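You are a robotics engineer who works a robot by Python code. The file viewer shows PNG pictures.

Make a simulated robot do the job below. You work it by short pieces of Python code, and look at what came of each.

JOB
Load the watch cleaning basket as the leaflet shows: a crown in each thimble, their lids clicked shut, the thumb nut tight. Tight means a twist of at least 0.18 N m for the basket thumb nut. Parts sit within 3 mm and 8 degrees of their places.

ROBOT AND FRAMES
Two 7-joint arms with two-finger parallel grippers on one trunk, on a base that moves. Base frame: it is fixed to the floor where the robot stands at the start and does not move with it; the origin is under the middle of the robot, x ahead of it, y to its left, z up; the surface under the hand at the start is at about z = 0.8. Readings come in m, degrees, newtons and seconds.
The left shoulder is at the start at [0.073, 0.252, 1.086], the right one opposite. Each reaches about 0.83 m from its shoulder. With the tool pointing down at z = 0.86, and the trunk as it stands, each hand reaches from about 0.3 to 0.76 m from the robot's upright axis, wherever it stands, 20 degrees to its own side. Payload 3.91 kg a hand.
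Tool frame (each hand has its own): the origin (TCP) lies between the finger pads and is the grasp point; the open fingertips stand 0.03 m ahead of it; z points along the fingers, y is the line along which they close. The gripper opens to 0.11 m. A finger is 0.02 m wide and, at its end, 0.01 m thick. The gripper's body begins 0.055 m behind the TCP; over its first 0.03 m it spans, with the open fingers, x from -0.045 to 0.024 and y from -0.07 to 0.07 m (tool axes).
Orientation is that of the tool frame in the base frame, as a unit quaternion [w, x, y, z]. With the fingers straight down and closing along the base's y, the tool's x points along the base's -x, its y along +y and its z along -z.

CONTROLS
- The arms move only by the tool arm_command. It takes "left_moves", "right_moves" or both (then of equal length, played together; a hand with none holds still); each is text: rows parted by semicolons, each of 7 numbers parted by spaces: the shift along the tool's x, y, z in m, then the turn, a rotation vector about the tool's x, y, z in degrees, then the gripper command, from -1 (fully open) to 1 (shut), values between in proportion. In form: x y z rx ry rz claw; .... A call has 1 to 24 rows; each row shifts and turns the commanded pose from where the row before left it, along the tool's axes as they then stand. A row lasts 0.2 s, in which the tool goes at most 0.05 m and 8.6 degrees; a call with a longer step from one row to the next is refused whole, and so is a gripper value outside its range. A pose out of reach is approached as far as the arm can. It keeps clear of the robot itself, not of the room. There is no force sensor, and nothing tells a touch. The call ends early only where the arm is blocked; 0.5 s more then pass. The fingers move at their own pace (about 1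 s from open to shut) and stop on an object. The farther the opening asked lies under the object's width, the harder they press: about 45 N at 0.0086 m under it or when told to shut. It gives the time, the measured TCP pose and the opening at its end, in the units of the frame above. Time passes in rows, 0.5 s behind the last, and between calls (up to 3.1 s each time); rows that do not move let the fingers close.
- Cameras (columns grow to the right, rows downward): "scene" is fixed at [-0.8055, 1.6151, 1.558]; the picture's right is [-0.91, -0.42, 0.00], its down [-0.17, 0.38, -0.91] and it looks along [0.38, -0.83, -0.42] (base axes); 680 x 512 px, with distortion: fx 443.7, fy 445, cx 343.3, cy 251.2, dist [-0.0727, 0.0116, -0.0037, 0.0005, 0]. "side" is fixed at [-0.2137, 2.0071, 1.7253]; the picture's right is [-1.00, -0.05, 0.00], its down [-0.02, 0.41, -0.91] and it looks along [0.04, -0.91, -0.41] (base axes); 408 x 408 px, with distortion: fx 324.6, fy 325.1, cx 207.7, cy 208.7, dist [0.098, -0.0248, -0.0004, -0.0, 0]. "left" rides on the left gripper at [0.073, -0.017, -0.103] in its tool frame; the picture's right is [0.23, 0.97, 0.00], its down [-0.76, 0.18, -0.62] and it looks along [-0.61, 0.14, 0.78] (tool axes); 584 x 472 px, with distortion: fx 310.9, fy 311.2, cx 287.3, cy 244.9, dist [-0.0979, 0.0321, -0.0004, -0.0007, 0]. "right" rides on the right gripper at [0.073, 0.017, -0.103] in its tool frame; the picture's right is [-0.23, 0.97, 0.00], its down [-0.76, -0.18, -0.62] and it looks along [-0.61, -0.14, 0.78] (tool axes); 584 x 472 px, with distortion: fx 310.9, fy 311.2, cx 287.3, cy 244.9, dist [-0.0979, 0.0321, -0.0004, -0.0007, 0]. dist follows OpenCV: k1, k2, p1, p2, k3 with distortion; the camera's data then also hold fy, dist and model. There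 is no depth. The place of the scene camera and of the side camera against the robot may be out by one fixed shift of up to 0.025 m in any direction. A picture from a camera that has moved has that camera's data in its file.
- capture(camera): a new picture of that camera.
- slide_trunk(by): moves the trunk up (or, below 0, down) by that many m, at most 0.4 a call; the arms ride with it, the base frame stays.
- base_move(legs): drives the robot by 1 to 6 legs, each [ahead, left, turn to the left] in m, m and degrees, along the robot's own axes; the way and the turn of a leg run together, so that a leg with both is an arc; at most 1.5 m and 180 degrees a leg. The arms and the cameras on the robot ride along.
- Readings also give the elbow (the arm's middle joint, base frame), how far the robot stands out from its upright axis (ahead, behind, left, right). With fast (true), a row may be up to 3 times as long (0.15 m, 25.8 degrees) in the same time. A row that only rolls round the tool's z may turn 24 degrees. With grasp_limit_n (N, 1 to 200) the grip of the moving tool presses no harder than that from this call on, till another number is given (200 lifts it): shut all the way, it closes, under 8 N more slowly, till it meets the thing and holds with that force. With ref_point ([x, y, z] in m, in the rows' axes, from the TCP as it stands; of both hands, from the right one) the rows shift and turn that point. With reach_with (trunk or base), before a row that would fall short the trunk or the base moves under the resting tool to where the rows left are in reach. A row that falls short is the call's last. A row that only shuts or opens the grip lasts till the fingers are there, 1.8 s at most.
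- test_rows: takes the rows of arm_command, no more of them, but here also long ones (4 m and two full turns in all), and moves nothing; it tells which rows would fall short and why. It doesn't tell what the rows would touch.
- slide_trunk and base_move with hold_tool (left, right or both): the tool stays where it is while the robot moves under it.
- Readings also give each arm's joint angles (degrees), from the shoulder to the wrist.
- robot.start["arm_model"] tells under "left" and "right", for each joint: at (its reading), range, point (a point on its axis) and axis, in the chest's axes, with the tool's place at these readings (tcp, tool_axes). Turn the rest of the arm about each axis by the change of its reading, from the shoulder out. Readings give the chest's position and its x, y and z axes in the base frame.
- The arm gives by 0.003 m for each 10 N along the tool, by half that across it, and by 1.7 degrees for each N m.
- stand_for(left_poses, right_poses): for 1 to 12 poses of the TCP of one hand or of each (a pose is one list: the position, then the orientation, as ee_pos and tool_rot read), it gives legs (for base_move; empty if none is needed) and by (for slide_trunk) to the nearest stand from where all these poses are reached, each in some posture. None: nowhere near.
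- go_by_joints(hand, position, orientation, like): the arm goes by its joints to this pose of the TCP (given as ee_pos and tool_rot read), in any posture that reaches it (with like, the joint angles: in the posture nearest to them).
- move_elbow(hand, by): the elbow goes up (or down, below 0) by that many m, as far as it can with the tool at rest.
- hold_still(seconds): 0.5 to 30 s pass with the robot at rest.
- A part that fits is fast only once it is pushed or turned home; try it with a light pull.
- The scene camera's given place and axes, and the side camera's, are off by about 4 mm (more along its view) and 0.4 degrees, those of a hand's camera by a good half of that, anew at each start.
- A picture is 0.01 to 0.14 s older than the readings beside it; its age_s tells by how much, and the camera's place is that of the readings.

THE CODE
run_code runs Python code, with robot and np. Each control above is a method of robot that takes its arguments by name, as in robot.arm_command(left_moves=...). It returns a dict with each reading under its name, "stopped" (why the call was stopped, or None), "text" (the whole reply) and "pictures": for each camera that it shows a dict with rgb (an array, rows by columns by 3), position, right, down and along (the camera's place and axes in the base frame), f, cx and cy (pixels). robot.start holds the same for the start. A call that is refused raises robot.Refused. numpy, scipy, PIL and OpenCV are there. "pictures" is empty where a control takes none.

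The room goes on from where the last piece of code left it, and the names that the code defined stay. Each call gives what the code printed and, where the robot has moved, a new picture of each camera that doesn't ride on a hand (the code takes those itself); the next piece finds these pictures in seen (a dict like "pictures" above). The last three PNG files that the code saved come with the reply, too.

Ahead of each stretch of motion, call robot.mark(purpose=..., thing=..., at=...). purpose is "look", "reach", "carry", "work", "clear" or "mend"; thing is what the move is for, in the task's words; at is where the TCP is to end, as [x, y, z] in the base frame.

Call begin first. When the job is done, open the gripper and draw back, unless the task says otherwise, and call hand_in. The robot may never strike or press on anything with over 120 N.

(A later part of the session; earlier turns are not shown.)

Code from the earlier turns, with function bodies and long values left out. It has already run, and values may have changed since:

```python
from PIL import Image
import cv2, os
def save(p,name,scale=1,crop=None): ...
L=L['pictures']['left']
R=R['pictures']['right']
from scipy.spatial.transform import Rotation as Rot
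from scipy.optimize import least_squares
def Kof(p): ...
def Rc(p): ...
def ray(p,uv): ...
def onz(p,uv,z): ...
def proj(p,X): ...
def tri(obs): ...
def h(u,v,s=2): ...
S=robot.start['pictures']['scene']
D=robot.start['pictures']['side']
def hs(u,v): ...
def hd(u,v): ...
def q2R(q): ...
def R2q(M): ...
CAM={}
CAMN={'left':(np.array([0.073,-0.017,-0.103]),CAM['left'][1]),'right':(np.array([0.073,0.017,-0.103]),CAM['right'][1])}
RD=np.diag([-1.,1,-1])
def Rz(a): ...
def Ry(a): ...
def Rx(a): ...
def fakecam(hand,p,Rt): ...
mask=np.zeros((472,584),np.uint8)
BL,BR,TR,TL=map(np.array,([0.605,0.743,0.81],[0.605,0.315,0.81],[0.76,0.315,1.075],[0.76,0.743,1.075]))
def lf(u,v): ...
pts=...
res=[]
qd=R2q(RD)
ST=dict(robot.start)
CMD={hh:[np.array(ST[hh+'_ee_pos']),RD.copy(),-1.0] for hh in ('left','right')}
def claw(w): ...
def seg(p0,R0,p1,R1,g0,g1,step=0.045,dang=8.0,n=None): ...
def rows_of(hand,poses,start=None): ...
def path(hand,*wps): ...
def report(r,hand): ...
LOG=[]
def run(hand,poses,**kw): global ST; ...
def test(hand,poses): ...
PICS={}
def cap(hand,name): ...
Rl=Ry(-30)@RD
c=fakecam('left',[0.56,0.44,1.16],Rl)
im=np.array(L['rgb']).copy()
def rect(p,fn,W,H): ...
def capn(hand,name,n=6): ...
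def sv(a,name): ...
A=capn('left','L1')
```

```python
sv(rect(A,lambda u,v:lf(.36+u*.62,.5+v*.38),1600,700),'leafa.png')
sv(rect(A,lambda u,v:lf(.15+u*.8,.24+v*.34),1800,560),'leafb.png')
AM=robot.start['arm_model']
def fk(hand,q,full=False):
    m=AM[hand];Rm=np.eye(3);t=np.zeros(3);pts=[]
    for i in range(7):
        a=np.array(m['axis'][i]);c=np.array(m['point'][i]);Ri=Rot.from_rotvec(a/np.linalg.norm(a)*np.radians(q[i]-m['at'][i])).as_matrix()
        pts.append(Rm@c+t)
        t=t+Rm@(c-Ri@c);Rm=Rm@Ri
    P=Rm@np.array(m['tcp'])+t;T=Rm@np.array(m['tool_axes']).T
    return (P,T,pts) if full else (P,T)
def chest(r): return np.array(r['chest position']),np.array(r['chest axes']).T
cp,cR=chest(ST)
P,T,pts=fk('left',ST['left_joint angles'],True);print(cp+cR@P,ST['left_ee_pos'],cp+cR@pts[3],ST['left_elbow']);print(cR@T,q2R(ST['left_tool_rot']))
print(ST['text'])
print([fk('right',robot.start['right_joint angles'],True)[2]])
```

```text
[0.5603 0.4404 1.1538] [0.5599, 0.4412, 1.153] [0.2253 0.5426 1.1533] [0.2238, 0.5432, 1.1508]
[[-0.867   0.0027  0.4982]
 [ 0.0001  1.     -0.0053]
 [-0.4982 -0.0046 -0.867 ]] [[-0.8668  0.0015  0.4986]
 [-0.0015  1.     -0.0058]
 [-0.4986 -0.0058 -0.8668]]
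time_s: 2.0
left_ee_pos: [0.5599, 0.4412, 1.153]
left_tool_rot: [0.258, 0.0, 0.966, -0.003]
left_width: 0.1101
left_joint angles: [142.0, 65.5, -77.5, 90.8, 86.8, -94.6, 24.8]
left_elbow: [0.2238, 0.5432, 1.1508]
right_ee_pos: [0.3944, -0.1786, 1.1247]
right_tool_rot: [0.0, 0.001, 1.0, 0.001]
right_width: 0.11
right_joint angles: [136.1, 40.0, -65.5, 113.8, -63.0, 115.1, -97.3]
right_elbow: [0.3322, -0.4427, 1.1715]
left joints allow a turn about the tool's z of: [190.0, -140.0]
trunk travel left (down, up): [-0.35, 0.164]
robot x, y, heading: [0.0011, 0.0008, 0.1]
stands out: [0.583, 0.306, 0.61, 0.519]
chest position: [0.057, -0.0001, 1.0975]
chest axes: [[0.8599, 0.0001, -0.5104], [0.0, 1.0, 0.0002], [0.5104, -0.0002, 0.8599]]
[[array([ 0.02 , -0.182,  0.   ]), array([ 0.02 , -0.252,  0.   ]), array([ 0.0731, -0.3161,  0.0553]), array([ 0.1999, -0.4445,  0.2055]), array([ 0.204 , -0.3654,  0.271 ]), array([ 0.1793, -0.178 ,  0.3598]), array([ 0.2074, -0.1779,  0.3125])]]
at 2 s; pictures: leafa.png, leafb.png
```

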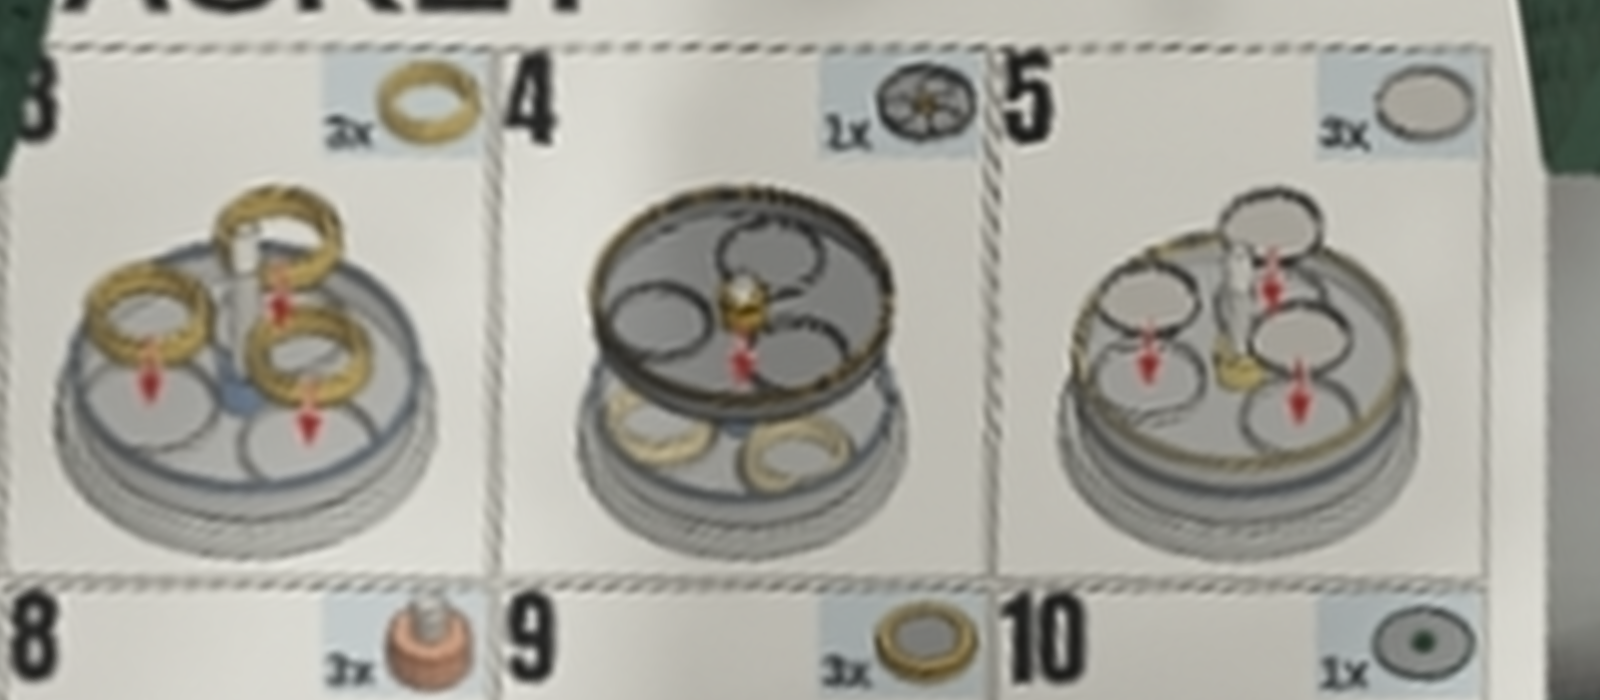

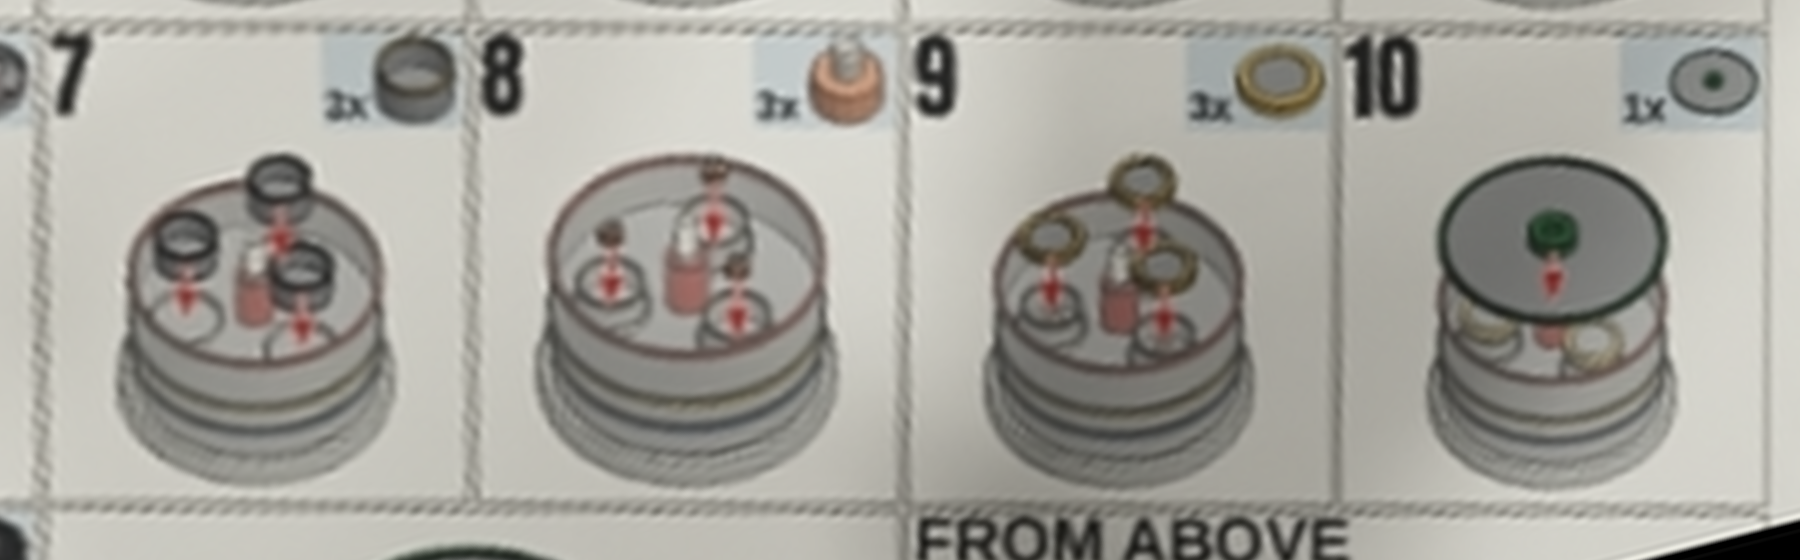

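```python
def top(p,z,x0,x1,y0,y1,ppm=4000,grid=0.01,lab=5):
    W=int((y1-y0)*ppm);H=int((x1-x0)*ppm)
    im=rect(p,lambda u,v:np.hstack([x0+(x1-x0)*v,y1-(y1-y0)*u,z+0*u]),W,H)
    im=np.clip(im,0,255).astype(np.uint8).copy()
    if grid:
        for k in range(int(np.ceil(x0/grid)),int(np.floor(x1/grid))+1):
            r_=int(round((x1-k*grid)/(x1-x0)*(H-1)));cv2.line(im,(0,r_),(14 if k%lab else 24,r_),(255,255,0),1)
            if k%lab==0: cv2.putText(im,'%.2f'%(k*grid),(26,r_+4),0,.45,(255,255,0),1)
        for k in range(int(np.ceil(y0/grid)),int(np.floor(y1/grid))+1):
            c_=int(round((y1-k*grid)/(y1-y0)*(W-1)));cv2.line(im,(c_,0),(c_,14 if k%lab else 24),(255,255,0),1)
            if k%lab==0: cv2.putText(im,'%.2f'%(k*grid),(c_-16,38),0,.45,(255,255,0),1)
    return im
A0=PICS['L0'];B0=capn('right','R0b')
print(B0['position'],R['position'],B0['along'],R['along'])
sv(top(A0,0.812,0.51,0.80,-0.18,0.36,3000),'tL.png');sv(top(B0,0.812,0.51,0.80,-0.18,0.36,3000),'tR.png')
print('leaf BR',onz(L,h(741,405),.805),'stand corner',onz(L,h(658,587),.805))
print('spindle foot',onz(L,h(641,401),.812))
# leaflet corners seen in both left pictures
print(tri([(A,h(1158,52)),(S,hs(238,470))]),tri([(A,h(1019,547)),(S,hs(59,168))]),tri([(A,h(328,413)),(S,hs(432,54))]))
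print('yellow hub',tri([(A,h(320,55)),(L,h(588,537)),(R,h(1153,464))]),'red hub',tri([(A,h(126,32)),(L,h(431,528))]))
```

```text
[ 0.3219 -0.162   1.2259] [ 0.3218 -0.1617  1.2259] [ 0.6058 -0.1425 -0.7828] [ 0.6059 -0.1426 -0.7827]
leaf BR [0.5949 0.3348 0.805 ] stand corner [0.7848 0.3352 0.805 ]
spindle foot [0.6046 0.2638 0.812 ]
(array([0.593 , 0.7449, 0.8227]), [array([-0.4,  3.2]), array([0.8, 0.4])]) (array([0.7381, 0.7445, 1.0795]), [array([-0.5,  7. ]), array([1.3, 2.2])]) (array([0.7088, 0.3491, 1.0905]), [array([0.7, 6.3]), array([0.9, 1.1])])
yellow hub (array([0.7306, 0.2605, 0.8163]), [array([-0.6, -2.7]), array([1.6, 0.3]), array([-1. ,  1.9])]) red hub (array([0.7431, 0.1358, 0.8246]), [array([ 0.1, -0.7]), array([-0.2,  0.6])])
at 2 s; pictures: tL.png, tR.png
```

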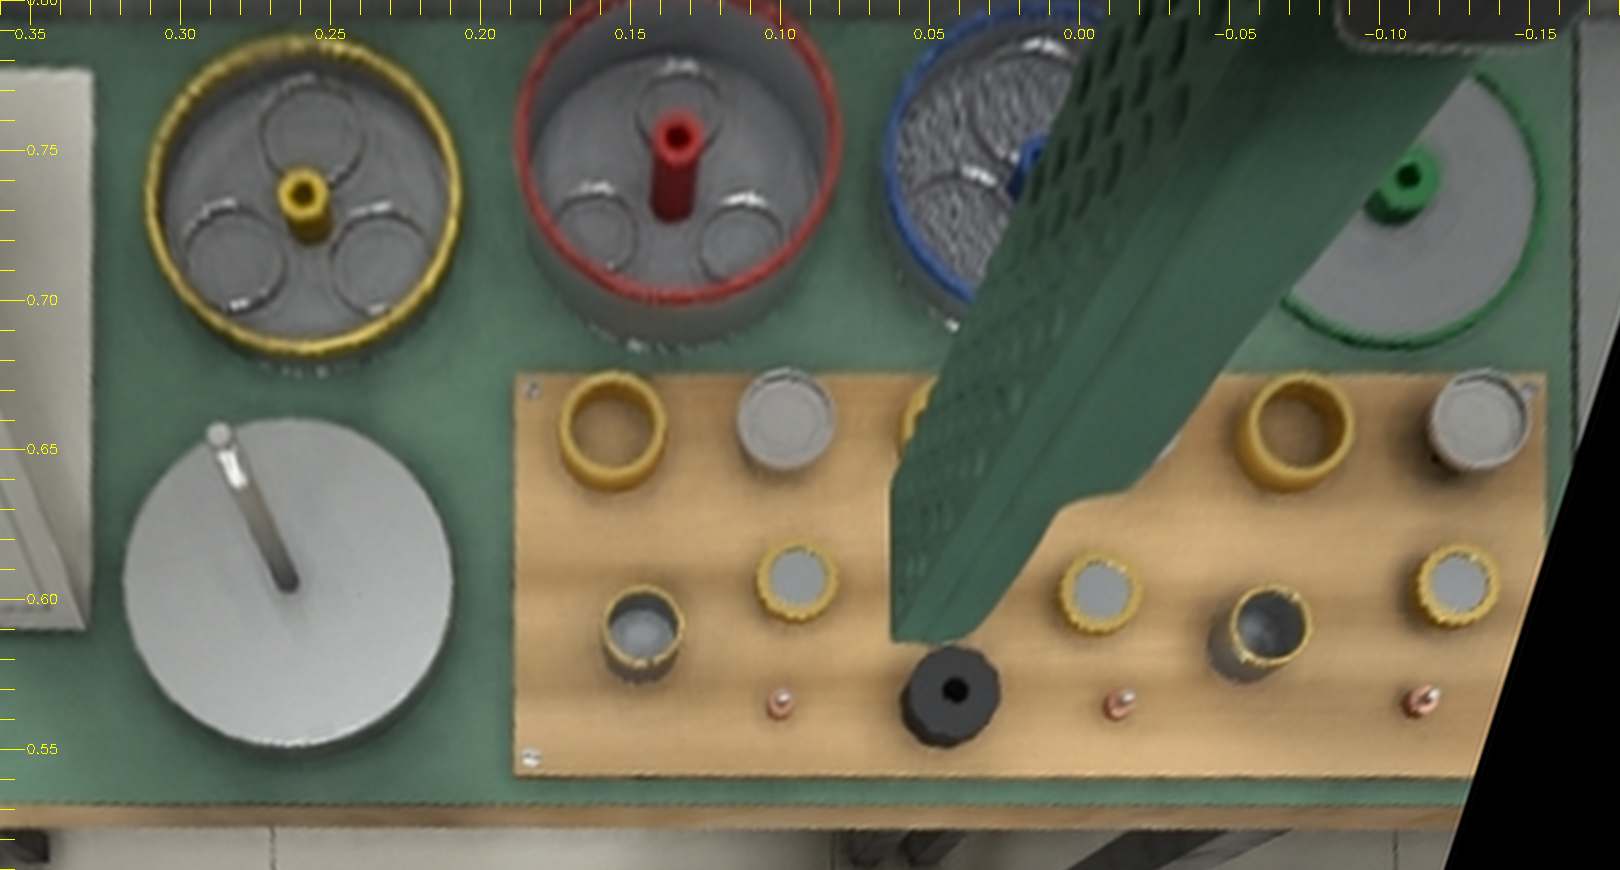

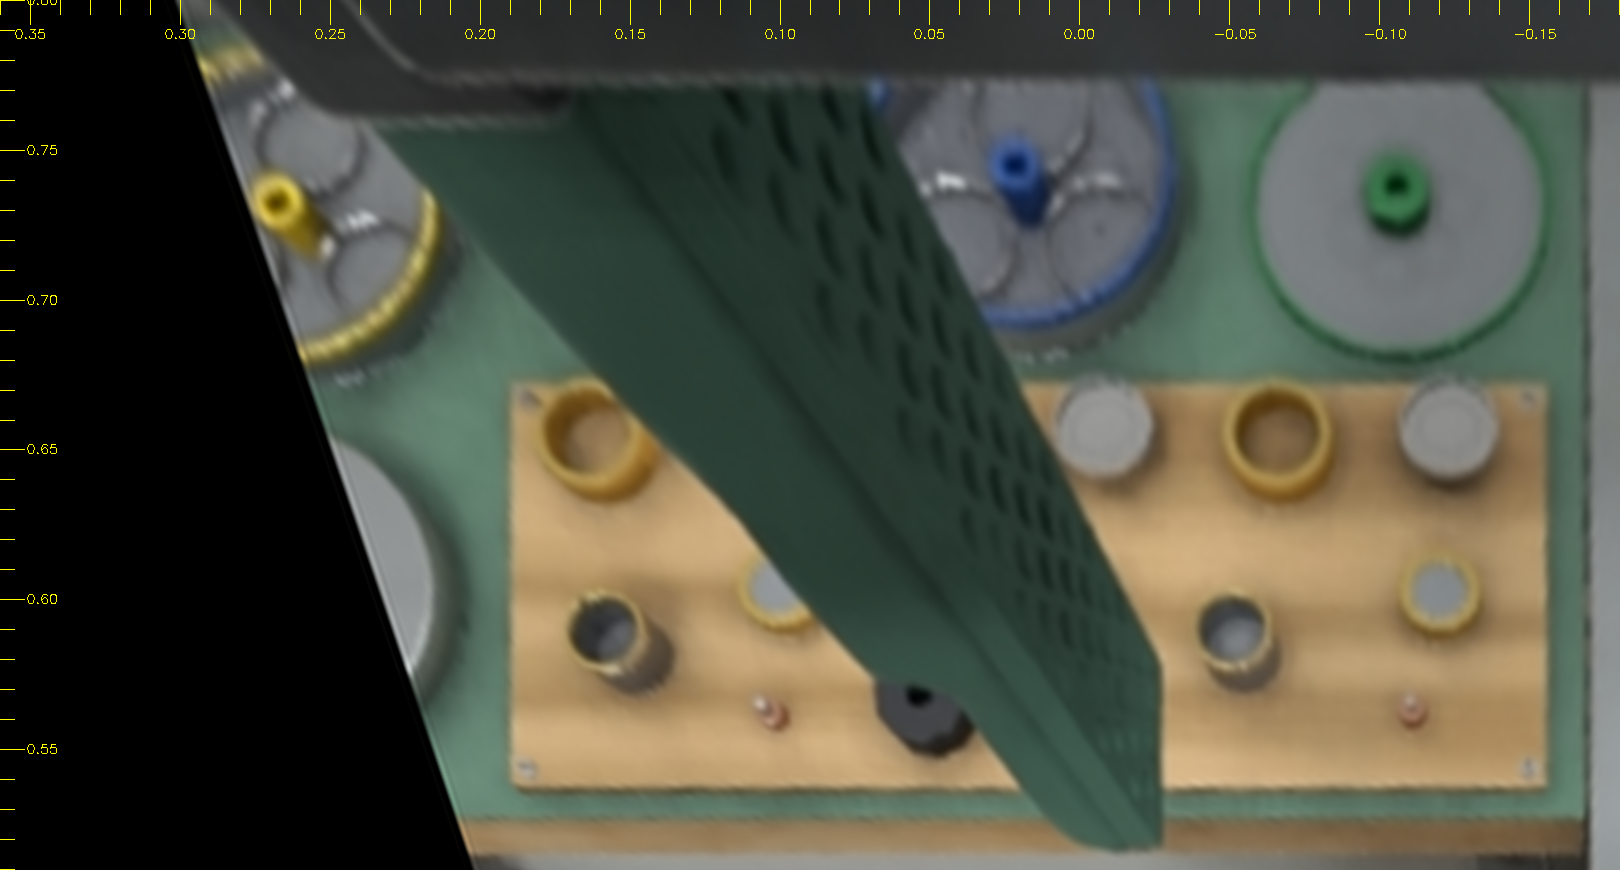

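```python
def toolcam(hand):
    c=fakecam(hand,[0,0,0],np.eye(3));return c
TL_=toolcam('left');TR_=toolcam('right')
def onplane(p,uv,ax,val):
    d=ray(p,uv);o=np.array(p['position']); return o+d*(val-o[ax])/d[ax]
for uv in ((118,524),(1003,657),(2,672),(1094,803),(14,556),(62,495),(160,510)): print('body',uv,onplane(TL_,h(*uv),0,0.024),onplane(TL_,h(*uv),2,-0.055))
for uv in ((341,315),(305,308),(255,362),(222,363),(100,496),(800,412),(828,418),(860,478),(890,495),(983,648)): print('finger',uv,onplane(TL_,h(*uv),0,0.01))
for uv in ((341,388),(768,470)): print('finger far',uv,onplane(TL_,h(*uv),0,-0.01),onplane(TL_,h(*uv),2,0.03))
print('skirting',onz(R,h(700,278),0),onz(R,h(1080,200),0),onz(R,h(700,295),0.08))
print('bench far',onz(A,h(100,82),.803),onz(A,h(330,128),.803))
S1=capn('scene','S1',8);save(S1,'S1.png',8,(115,95,235,205))
D1=capn('side','D1',8);save(D1,'D1.png',9,(50,110,170,210))
save(B0,'Rfing.png',4,(50,120,584,360))
```

```text
body (118, 524) [ 0.024  -0.0525 -0.0586] [ 0.02   -0.0554 -0.055 ]
body (1003, 657) [ 0.024   0.0498 -0.0579] [ 0.0209  0.0541 -0.055 ]
body (2, 672) [ 0.024  -0.052  -0.0761] [-0.0144 -0.0794 -0.055 ]
body (1094, 803) [ 0.024   0.0499 -0.0763] [-0.0152  0.1033 -0.055 ]
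body (14, 556) [ 0.024  -0.0587 -0.0647] [ 0.0116 -0.0692 -0.055 ]
body (62, 495) [ 0.024  -0.0597 -0.056 ] [ 0.0229 -0.0606 -0.055 ]
body (160, 510) [ 0.024  -0.0498 -0.0557] [ 0.0232 -0.0503 -0.055 ]
finger (341, 315) [ 0.01   -0.0545  0.0244]
finger (305, 308) [ 0.01   -0.0623  0.0244]
finger (255, 362) [ 0.01   -0.0628 -0.0012]
finger (222, 363) [ 0.01   -0.0678 -0.0036]
finger (100, 496) [ 0.01   -0.0675 -0.0416]
finger (800, 412) [0.01   0.0534 0.0242]
finger (828, 418) [0.01   0.0611 0.0243]
finger (860, 478) [0.01   0.0601 0.    ]
finger (890, 495) [ 0.01    0.0656 -0.0042]
finger (983, 648) [ 0.01    0.0657 -0.0436]
finger far (341, 388) [-0.01   -0.0551  0.0268] [-0.012 -0.056  0.03 ]
finger far (768, 470) [-0.01    0.0547  0.0273] [-0.0117  0.0562  0.03  ]
skirting [ 0.7996 -0.0164  0.    ] [0.7988 0.7298 0.    ] [ 0.8015 -0.0298  0.08  ]
bench far [0.8075 0.0789 0.803 ] [0.8029 0.2533 0.803 ]
at 2 s; pictures: S1.png, D1.png
```

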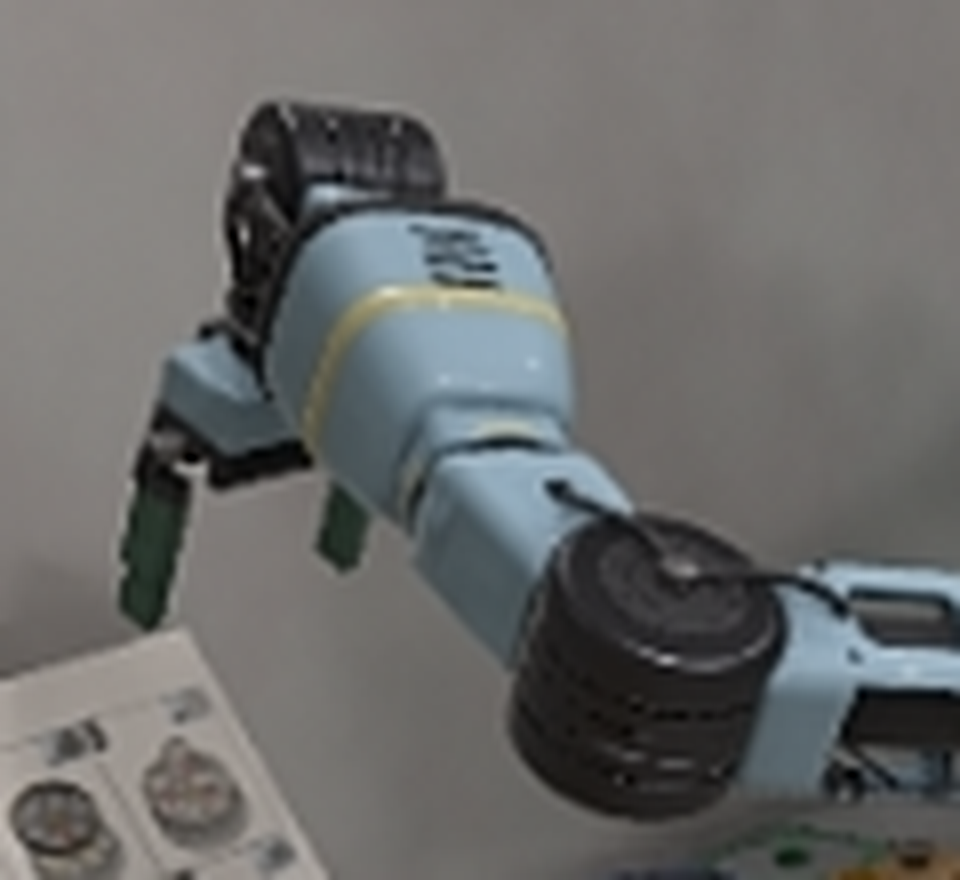

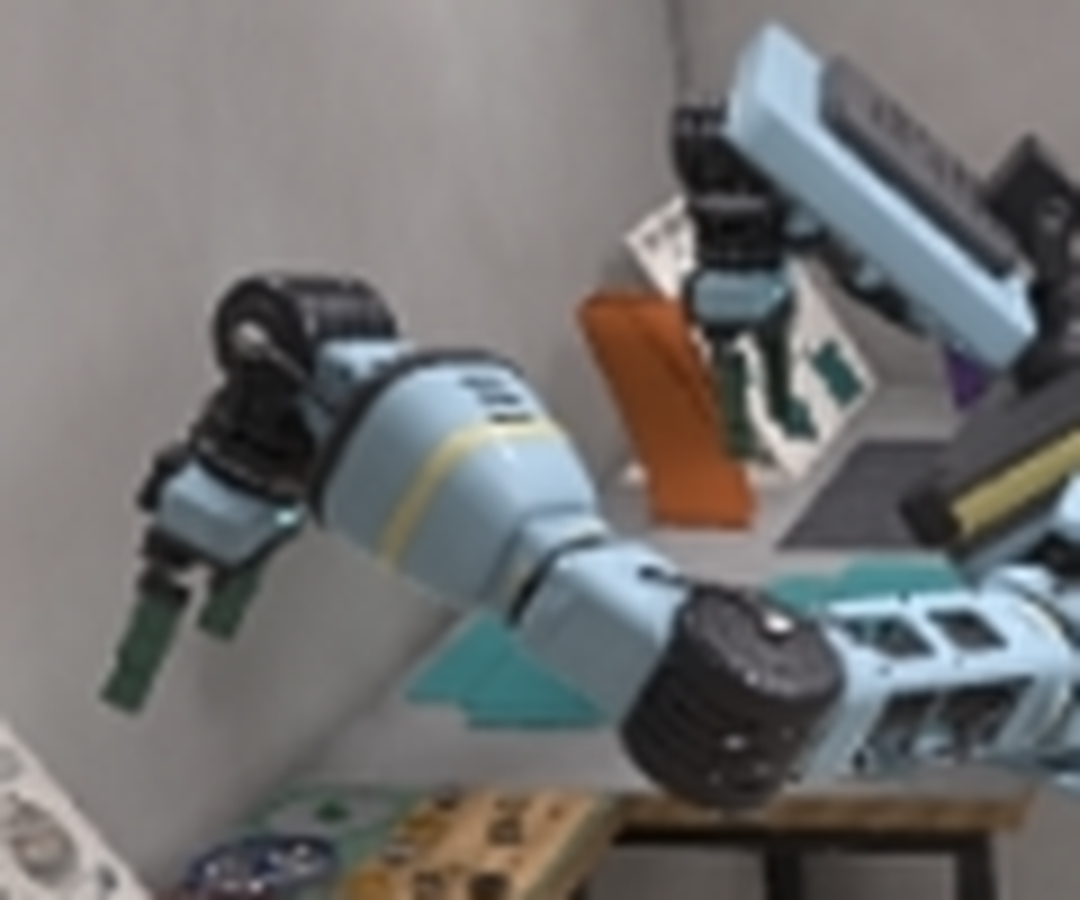

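```python
def RT(yaw): return Rz(yaw)@RD
def ik(hand,P,T,q0,base=(0,0,0),dz=0,wc=0.02):
    lo,hi=np.array(AM[hand]['range']).T;mid=(lo+hi)/2;hw=(hi-lo)/2
    B=Rz(base[2]);c0=np.array([base[0],base[1],dz])+B@np.array([0.056,0,1.0964]);C=B@chest(robot.start)[1]
    Pl=C.T@(np.array(P)-c0);Tl=C.T@T
    def f(q):
        p,t=fk(hand,q);return np.r_[(p-Pl)*100,Rot.from_matrix(t@Tl.T).as_rotvec()*20,wc*((q-mid)/hw)**3]
    s=least_squares(f,np.clip(q0,lo+1,hi-1),bounds=(lo,hi),max_nfev=60)
    p,t,pts=fk(hand,s.x,True)
    return s.x,np.linalg.norm(s.fun[:6]),np.minimum(s.x-lo,hi-s.x),c0+C@pts[3]
keys=[('blue',[.728,.015,.84],0),('yel',[.722,.256,.84],0),('yelup',[.722,.256,.94],0),('green',[.731,-.107,.84],0),('crown1',[.563,-.11,.84],0),('crown1up',[.563,-.11,.93],0),('sp',[.605,.264,.95],0),('s120',[.59,.288,.85],-60),('s240',[.59,.24,.85],60),('nutA',[.605,.264,.92],150),('nutB',[.605,.264,.92],-100)]
q0=np.array(robot.start['right_joint angles'])
for base in ((.17,.17,0),(.19,.21,0),(.21,.22,0)):
    print(base)
    for n,P,yw in keys:
        qq=q0.copy();q,e,m,el=ik('right',P,RT(yw),qq,base)
        print('  ',n,q.round(0),'err %.3f'%e,'margin %.0f'%m.min(),'elbow',el.round(2))
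def lookpose(hand,camp,target,uv):
    # tool pose with horizontal closing axis whose camera sees target near pixel uv
    def f(a):
        Rt=Rz(a[0])@Ry(-a[1])@RD;p=np.array(camp)-Rt@CAMN[hand][0]
        return proj(fakecam(hand,p,Rt),target)[0]-uv
    a=least_squares(f,[-70,60]).x;Rt=Rz(a[0])@Ry(-a[1])@RD
    return np.array(camp)-Rt@CAMN[hand][0],Rt,a
pp,Rp,a=lookpose('left',[0.51,0.57,0.89],[0.605,0.264,0.87],(290,150));print(pp,a,pp-0.19*Rp[:,2])
print(ik('left',pp,Rp,np.array(ST['left_joint angles']),(.19,.21,0)))
```

```text
(0.17, 0.17, 0)
   blue [ 119.   31.  -97.   89.  -91.   82. -122.] err 0.000 margin 33 elbow [ 0.54 -0.23  1.07]
   yel [ 118.   -7.  -96.   58.  -89.   83. -114.] err 0.000 margin 16 elbow [ 0.57 -0.01  1.07]
   yelup [ 128.   -7.  -93.   59.  -82.   90. -115.] err 0.000 margin 16 elbow [ 0.57 -0.01  1.12]
   green [ 110.   46.  -84.   91.  -97.   88. -135.] err 0.000 margin 27 elbow [ 0.49 -0.3   1.04]
   crown1 [ 110.   66.  -89.  130.  -99.   86. -116.] err 0.000 margin 14 elbow [ 0.4  -0.37  1.06]
   crown1up [ 124.   66.  -87.  131.  -85.   94. -115.] err 0.000 margin 13 elbow [ 0.41 -0.37  1.1 ]
   sp [132.  -2. -93.  88. -78.  87. -91.] err 0.000 margin 21 elbow [ 0.57 -0.04  1.15]
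   s120 [119.  -6. -96.  86. -91.  84. -28.] err 0.000 margin 17 elbow [ 0.57 -0.02  1.07]
   s240 [ 122.    2.  -99.   95.  -90.   81. -147.] err 0.000 margin 25 elbow [ 0.58 -0.06  1.09]
   nutA [ 170.  -23. -147.   92. -164.  -39. -123.] err 6.056 margin 0 elbow [0.46 0.06 1.3 ]
   nutB [130.  -2. -96.  88. -81.  84.   9.] err 0.000 margin 21 elbow [ 0.57 -0.04  1.13]
(0.19, 0.21, 0)
   blue [ 112.   39.  -87.   96.  -97.   88. -123.] err 0.000 margin 27 elbow [ 0.54 -0.23  1.04]
   yel [ 119.    2.  -98.   73.  -89.   82. -109.] err 0.000 margin 25 elbow [ 0.6  -0.02  1.07]
   yelup [ 125.    2.  -89.   74.  -86.   93. -109.] err 0.000 margin 22 elbow [ 0.6  -0.03  1.11]
   green [ 112.   53.  -87.   95.  -96.   86. -138.] err 0.000 margin 29 elbow [ 0.48 -0.29  1.05]
   crown1 [ 106.   75.  -85.  133.  -99.   86. -122.] err 0.000 margin 11 elbow [ 0.38 -0.35  1.06]
   crown1up [ 120.   75.  -82.  133.  -85.   95. -121.] err 0.000 margin 11 elbow [ 0.38 -0.36  1.09]
   sp [132.   6. -92.  99. -79.  87. -87.] err 0.000 margin 28 elbow [ 0.59 -0.04  1.15]
   s120 [122.   1. -99.  98. -90.  81. -23.] err 0.000 margin 24 elbow [ 0.6  -0.02  1.09]
   s240 [ 123.    9. -100.  106.  -91.   80. -143.] err 0.000 margin 29 elbow [ 0.6  -0.06  1.09]
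   nutA [ 170.  -19. -147.  100. -164.  -35. -126.] err 6.948 margin 0 elbow [0.48 0.08 1.3 ]
   nutB [130.   5. -96. 100. -81.  84.  13.] err 0.000 margin 28 elbow [ 0.59 -0.04  1.14]
(0.21, 0.22, 0)
   blue [ 112.   42.  -88.  102.  -97.   88. -121.] err 0.001 margin 27 elbow [ 0.55 -0.23  1.05]
   yel [ 120.    5.  -99.   80.  -90.   81. -104.] err 0.000 margin 28 elbow [ 0.62 -0.03  1.08]
   yelup [ 131.    5.  -96.   81.  -80.   87. -105.] err 0.000 margin 28 elbow [ 0.61 -0.03  1.14]
   green [ 109.   57.  -84.  100.  -97.   87. -137.] err 0.000 margin 28 elbow [ 0.49 -0.29  1.05]
   crown1 [ 101.   79.  -81.  136. -100.   86. -122.] err 0.000 margin 8 elbow [ 0.37 -0.35  1.06]
   crown1up [ 117.   79.  -78.  137.  -85.   96. -122.] err 0.000 margin 7 elbow [ 0.38 -0.35  1.09]
   sp [134.   7. -93. 104. -78.  85. -84.] err 0.000 margin 30 elbow [ 0.61 -0.04  1.16]
   s120 [122.   2. -99. 103. -91.  81. -19.] err 0.000 margin 25 elbow [ 0.62 -0.02  1.09]
   s240 [ 123.   10. -100.  111.  -91.   80. -139.] err 0.000 margin 33 elbow [ 0.62 -0.06  1.09]
   nutA [ 170.  -11. -143.  123. -125.    5. -172.] err 9.764 margin 0 elbow [0.51 0.05 1.32]
   nutB [131.   7. -95. 105. -82.  83.  17.] err 0.000 margin 30 elbow [ 0.61 -0.04  1.14]
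[0.5523 0.4523 0.9139] [-78.0332  65.5748] [0.5165 0.6215 0.9924]
(array([ 87.2088,  92.5949, -77.1013, 132.4832, 146.9284, -34.793 , -83.0137]), np.float64(2.8743855895350222e-05), array([82.7912, 54.4051, 69.8987, 11.5168, 17.0716, 80.207 , 88.9863]), array([0.2787, 0.7958, 1.084 ]))
at 2 s; pictures: none, as the robot has not moved
```

```python
pp,Rp,a=lookpose('left',[0.495,0.60,0.895],[0.605,0.264,0.875],(290,140));print(pp,a,pp-0.19*Rp[:,2])
qL=np.array(ST['left_joint angles'])
for b in ((0,0,0),(.09,.095,0),(.18,.19,0)):
    o=ik('left',pp,Rp,qL,b);qL=o[0];print(o)
PL=path('left',dict(p=pp,R=Rp));print(len(PL));test('left',PL)
c=fakecam('left',pp,Rp);im=np.array(L['rgb']).copy()
th=np.linspace(0,2*np.pi,60)
def circ(c,r,n=60,a0=0,a1=360):
    t=np.radians(np.linspace(a0,a1,n));return np.stack([c[0]+r*np.cos(t),c[1]+r*np.sin(t),c[2]+0*t],1)
for z in (.812,.85,.89,.95): cv2.polylines(im,[proj(c,circ([.605,.264,z],.052)).astype(np.int32)],False,(255,0,0),1)
cv2.polylines(im,[proj(c,[[.595,.334,.805],[.75,.334,1.08]]).astype(np.int32)],False,(0,0,255),1)
sv(im,'sim.png')
```

```text
[0.5397 0.4841 0.9232] [-76.7831  67.5934] [0.4995 0.6551 0.9957]
(array([ 93.0283,  68.2281, -63.7955,  55.8711, 149.2375, -88.9291, -95.3833]), np.float64(0.0004219532934894057), array([76.9717, 78.7719, 83.2045, 53.8711, 14.7625, 26.0709, 76.6167]), array([0.2108, 0.5511, 1.0289]))
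(array([ 46.8613,  86.3565, -28.2821,  98.1426, 155.2114, -64.2899, -92.3125]), np.float64(0.0004083544370023655), array([112.8613,  60.6435, 118.7179,  45.8574,   8.7886,  50.7101,  79.6875]), array([0.1984, 0.6783, 1.0595]))
(array([109.3663,  98.9912, -97.8967, 127.4138, 153.8206, -44.609 , -90.6751]), np.float64(2.5945814815910514e-05), array([60.6337, 48.0088, 49.1033, 16.5862, 10.1794, 70.391 , 81.3249]), array([0.2302, 0.7754, 1.0866]))
11
every row is in reach
at 2 s; pictures: scene, side, sim.png
```

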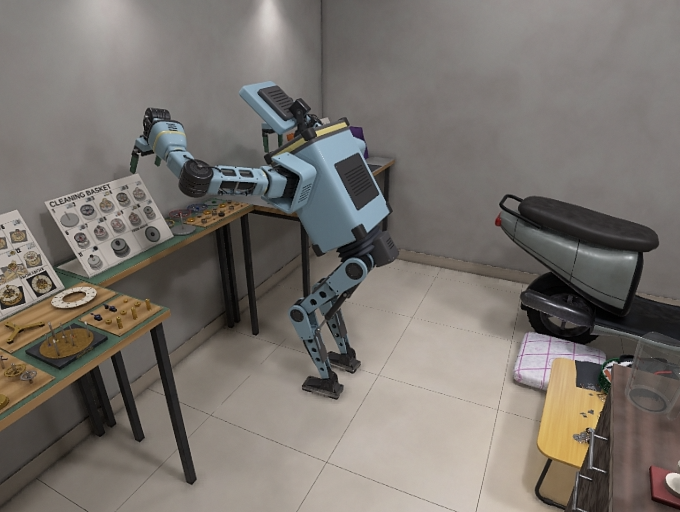

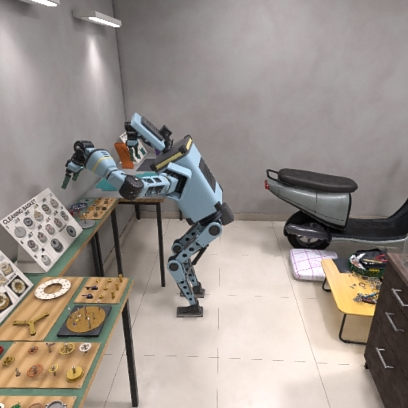

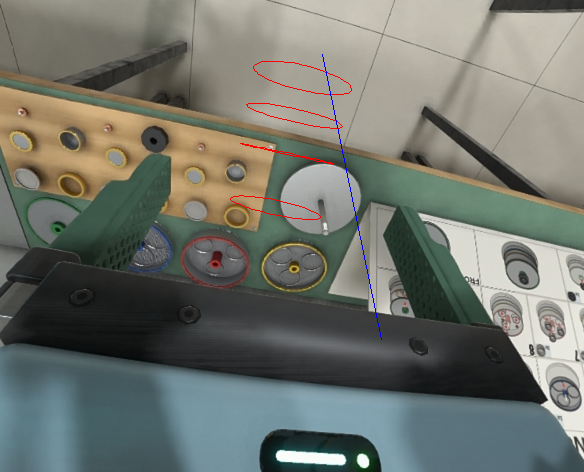

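```python
robot.mark(purpose='reach',thing='waiting place beside the basket',at=pp.round(3).tolist())
r=run('left',PL)
capn('left','L2')
robot.mark(purpose='reach',thing='blue tray (step up to the bench)',at=[0.574,0.012,1.125])
r=robot.base_move(legs=[[0.18,0.19,0]],hold_tool='left');ST=r;print(r['text'])
```

```text
left t=4.7 pos [0.5385 0.4847 0.9216] err mm [-1.2  0.6 -1.6] rot err [-0.06 -0.03 -0.4 ] w 0.1101 stopped None q [102.3, 69.1, -79.8, 55.4, 156.4, -87.5, -99.3]
time_s: 10.5
left_ee_pos: [0.5388, 0.4837, 0.9224]
left_tool_rot: [0.435, 0.517, 0.651, -0.345]
left_width: 0.1101
left_joint angles: [89.9, 99.0, -80.8, 127.3, 158.1, -43.4, -95.2]
left_elbow: [0.2373, 0.7712, 1.1029]
right_ee_pos: [0.5744, 0.0099, 1.1245]
right_tool_rot: [0.0, 0.001, 1.0, 0.0]
right_width: 0.11
right_joint angles: [136.1, 40.0, -65.5, 113.8, -63.0, 115.1, -97.3]
right_elbow: [0.5122, -0.2581, 1.1704]
trunk travel left (down, up): [-0.351, 0.164]
robot x, y, heading: [0.1777, 0.1936, 0.0]
stands out: [0.442, 0.306, 0.652, 0.518]
chest position: [0.2363, 0.1889, 1.0961]
chest axes: [[0.8598, -0.0002, -0.5106], [0.0, 1.0, -0.0003], [0.5106, 0.0003, 0.8598]]
at 10 s; pictures: scene, side
```

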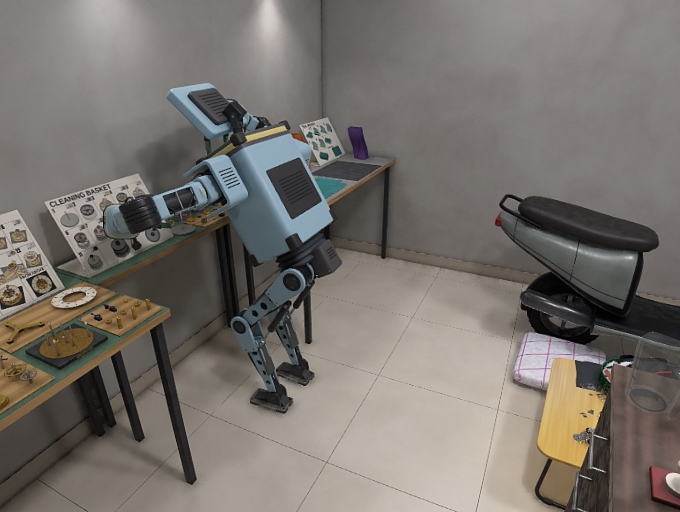

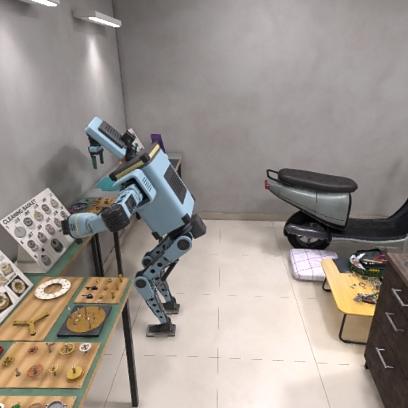

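```python
CMD['right'][0]=np.array(ST['right_ee_pos']);CMD['left'][0]=np.array(ST['left_ee_pos']);CMD['left'][1]=q2R(ST['left_tool_rot'])
R1=capn('right','R1');L3=capn('left','L3')
save(R1,'R1.png',2.5,(0,0,584,340))
def svL(p,name,crop=(190,30,400,250),s=5):
    im=Image.fromarray(np.clip(p['rgb'],0,255).astype(np.uint8)).crop(crop);im=im.resize((im.width*s,im.height*s),Image.LANCZOS).rotate(180);im.save(name)
svL(L3,'L3.png')
sv(top(R1,0.812,0.51,0.80,-0.18,0.36,3000),'tR.png')
print(R1['position'],R1['ee'],R1['eeR'].T@(R1['position']-R1['ee']))
print(L3['position'],L3['ee'],L3['eeR'].T@(L3['position']-L3['ee']))
```

```text
[0.5028 0.0259 1.227 ] [0.5744 0.0099 1.1245] [ 0.0716  0.0159 -0.1025]
[0.4956 0.5983 0.8941] [0.5388 0.4837 0.9224] [ 0.0726 -0.0161 -0.1013]
at 10 s; pictures: R1.png, L3.png, tR.png
```

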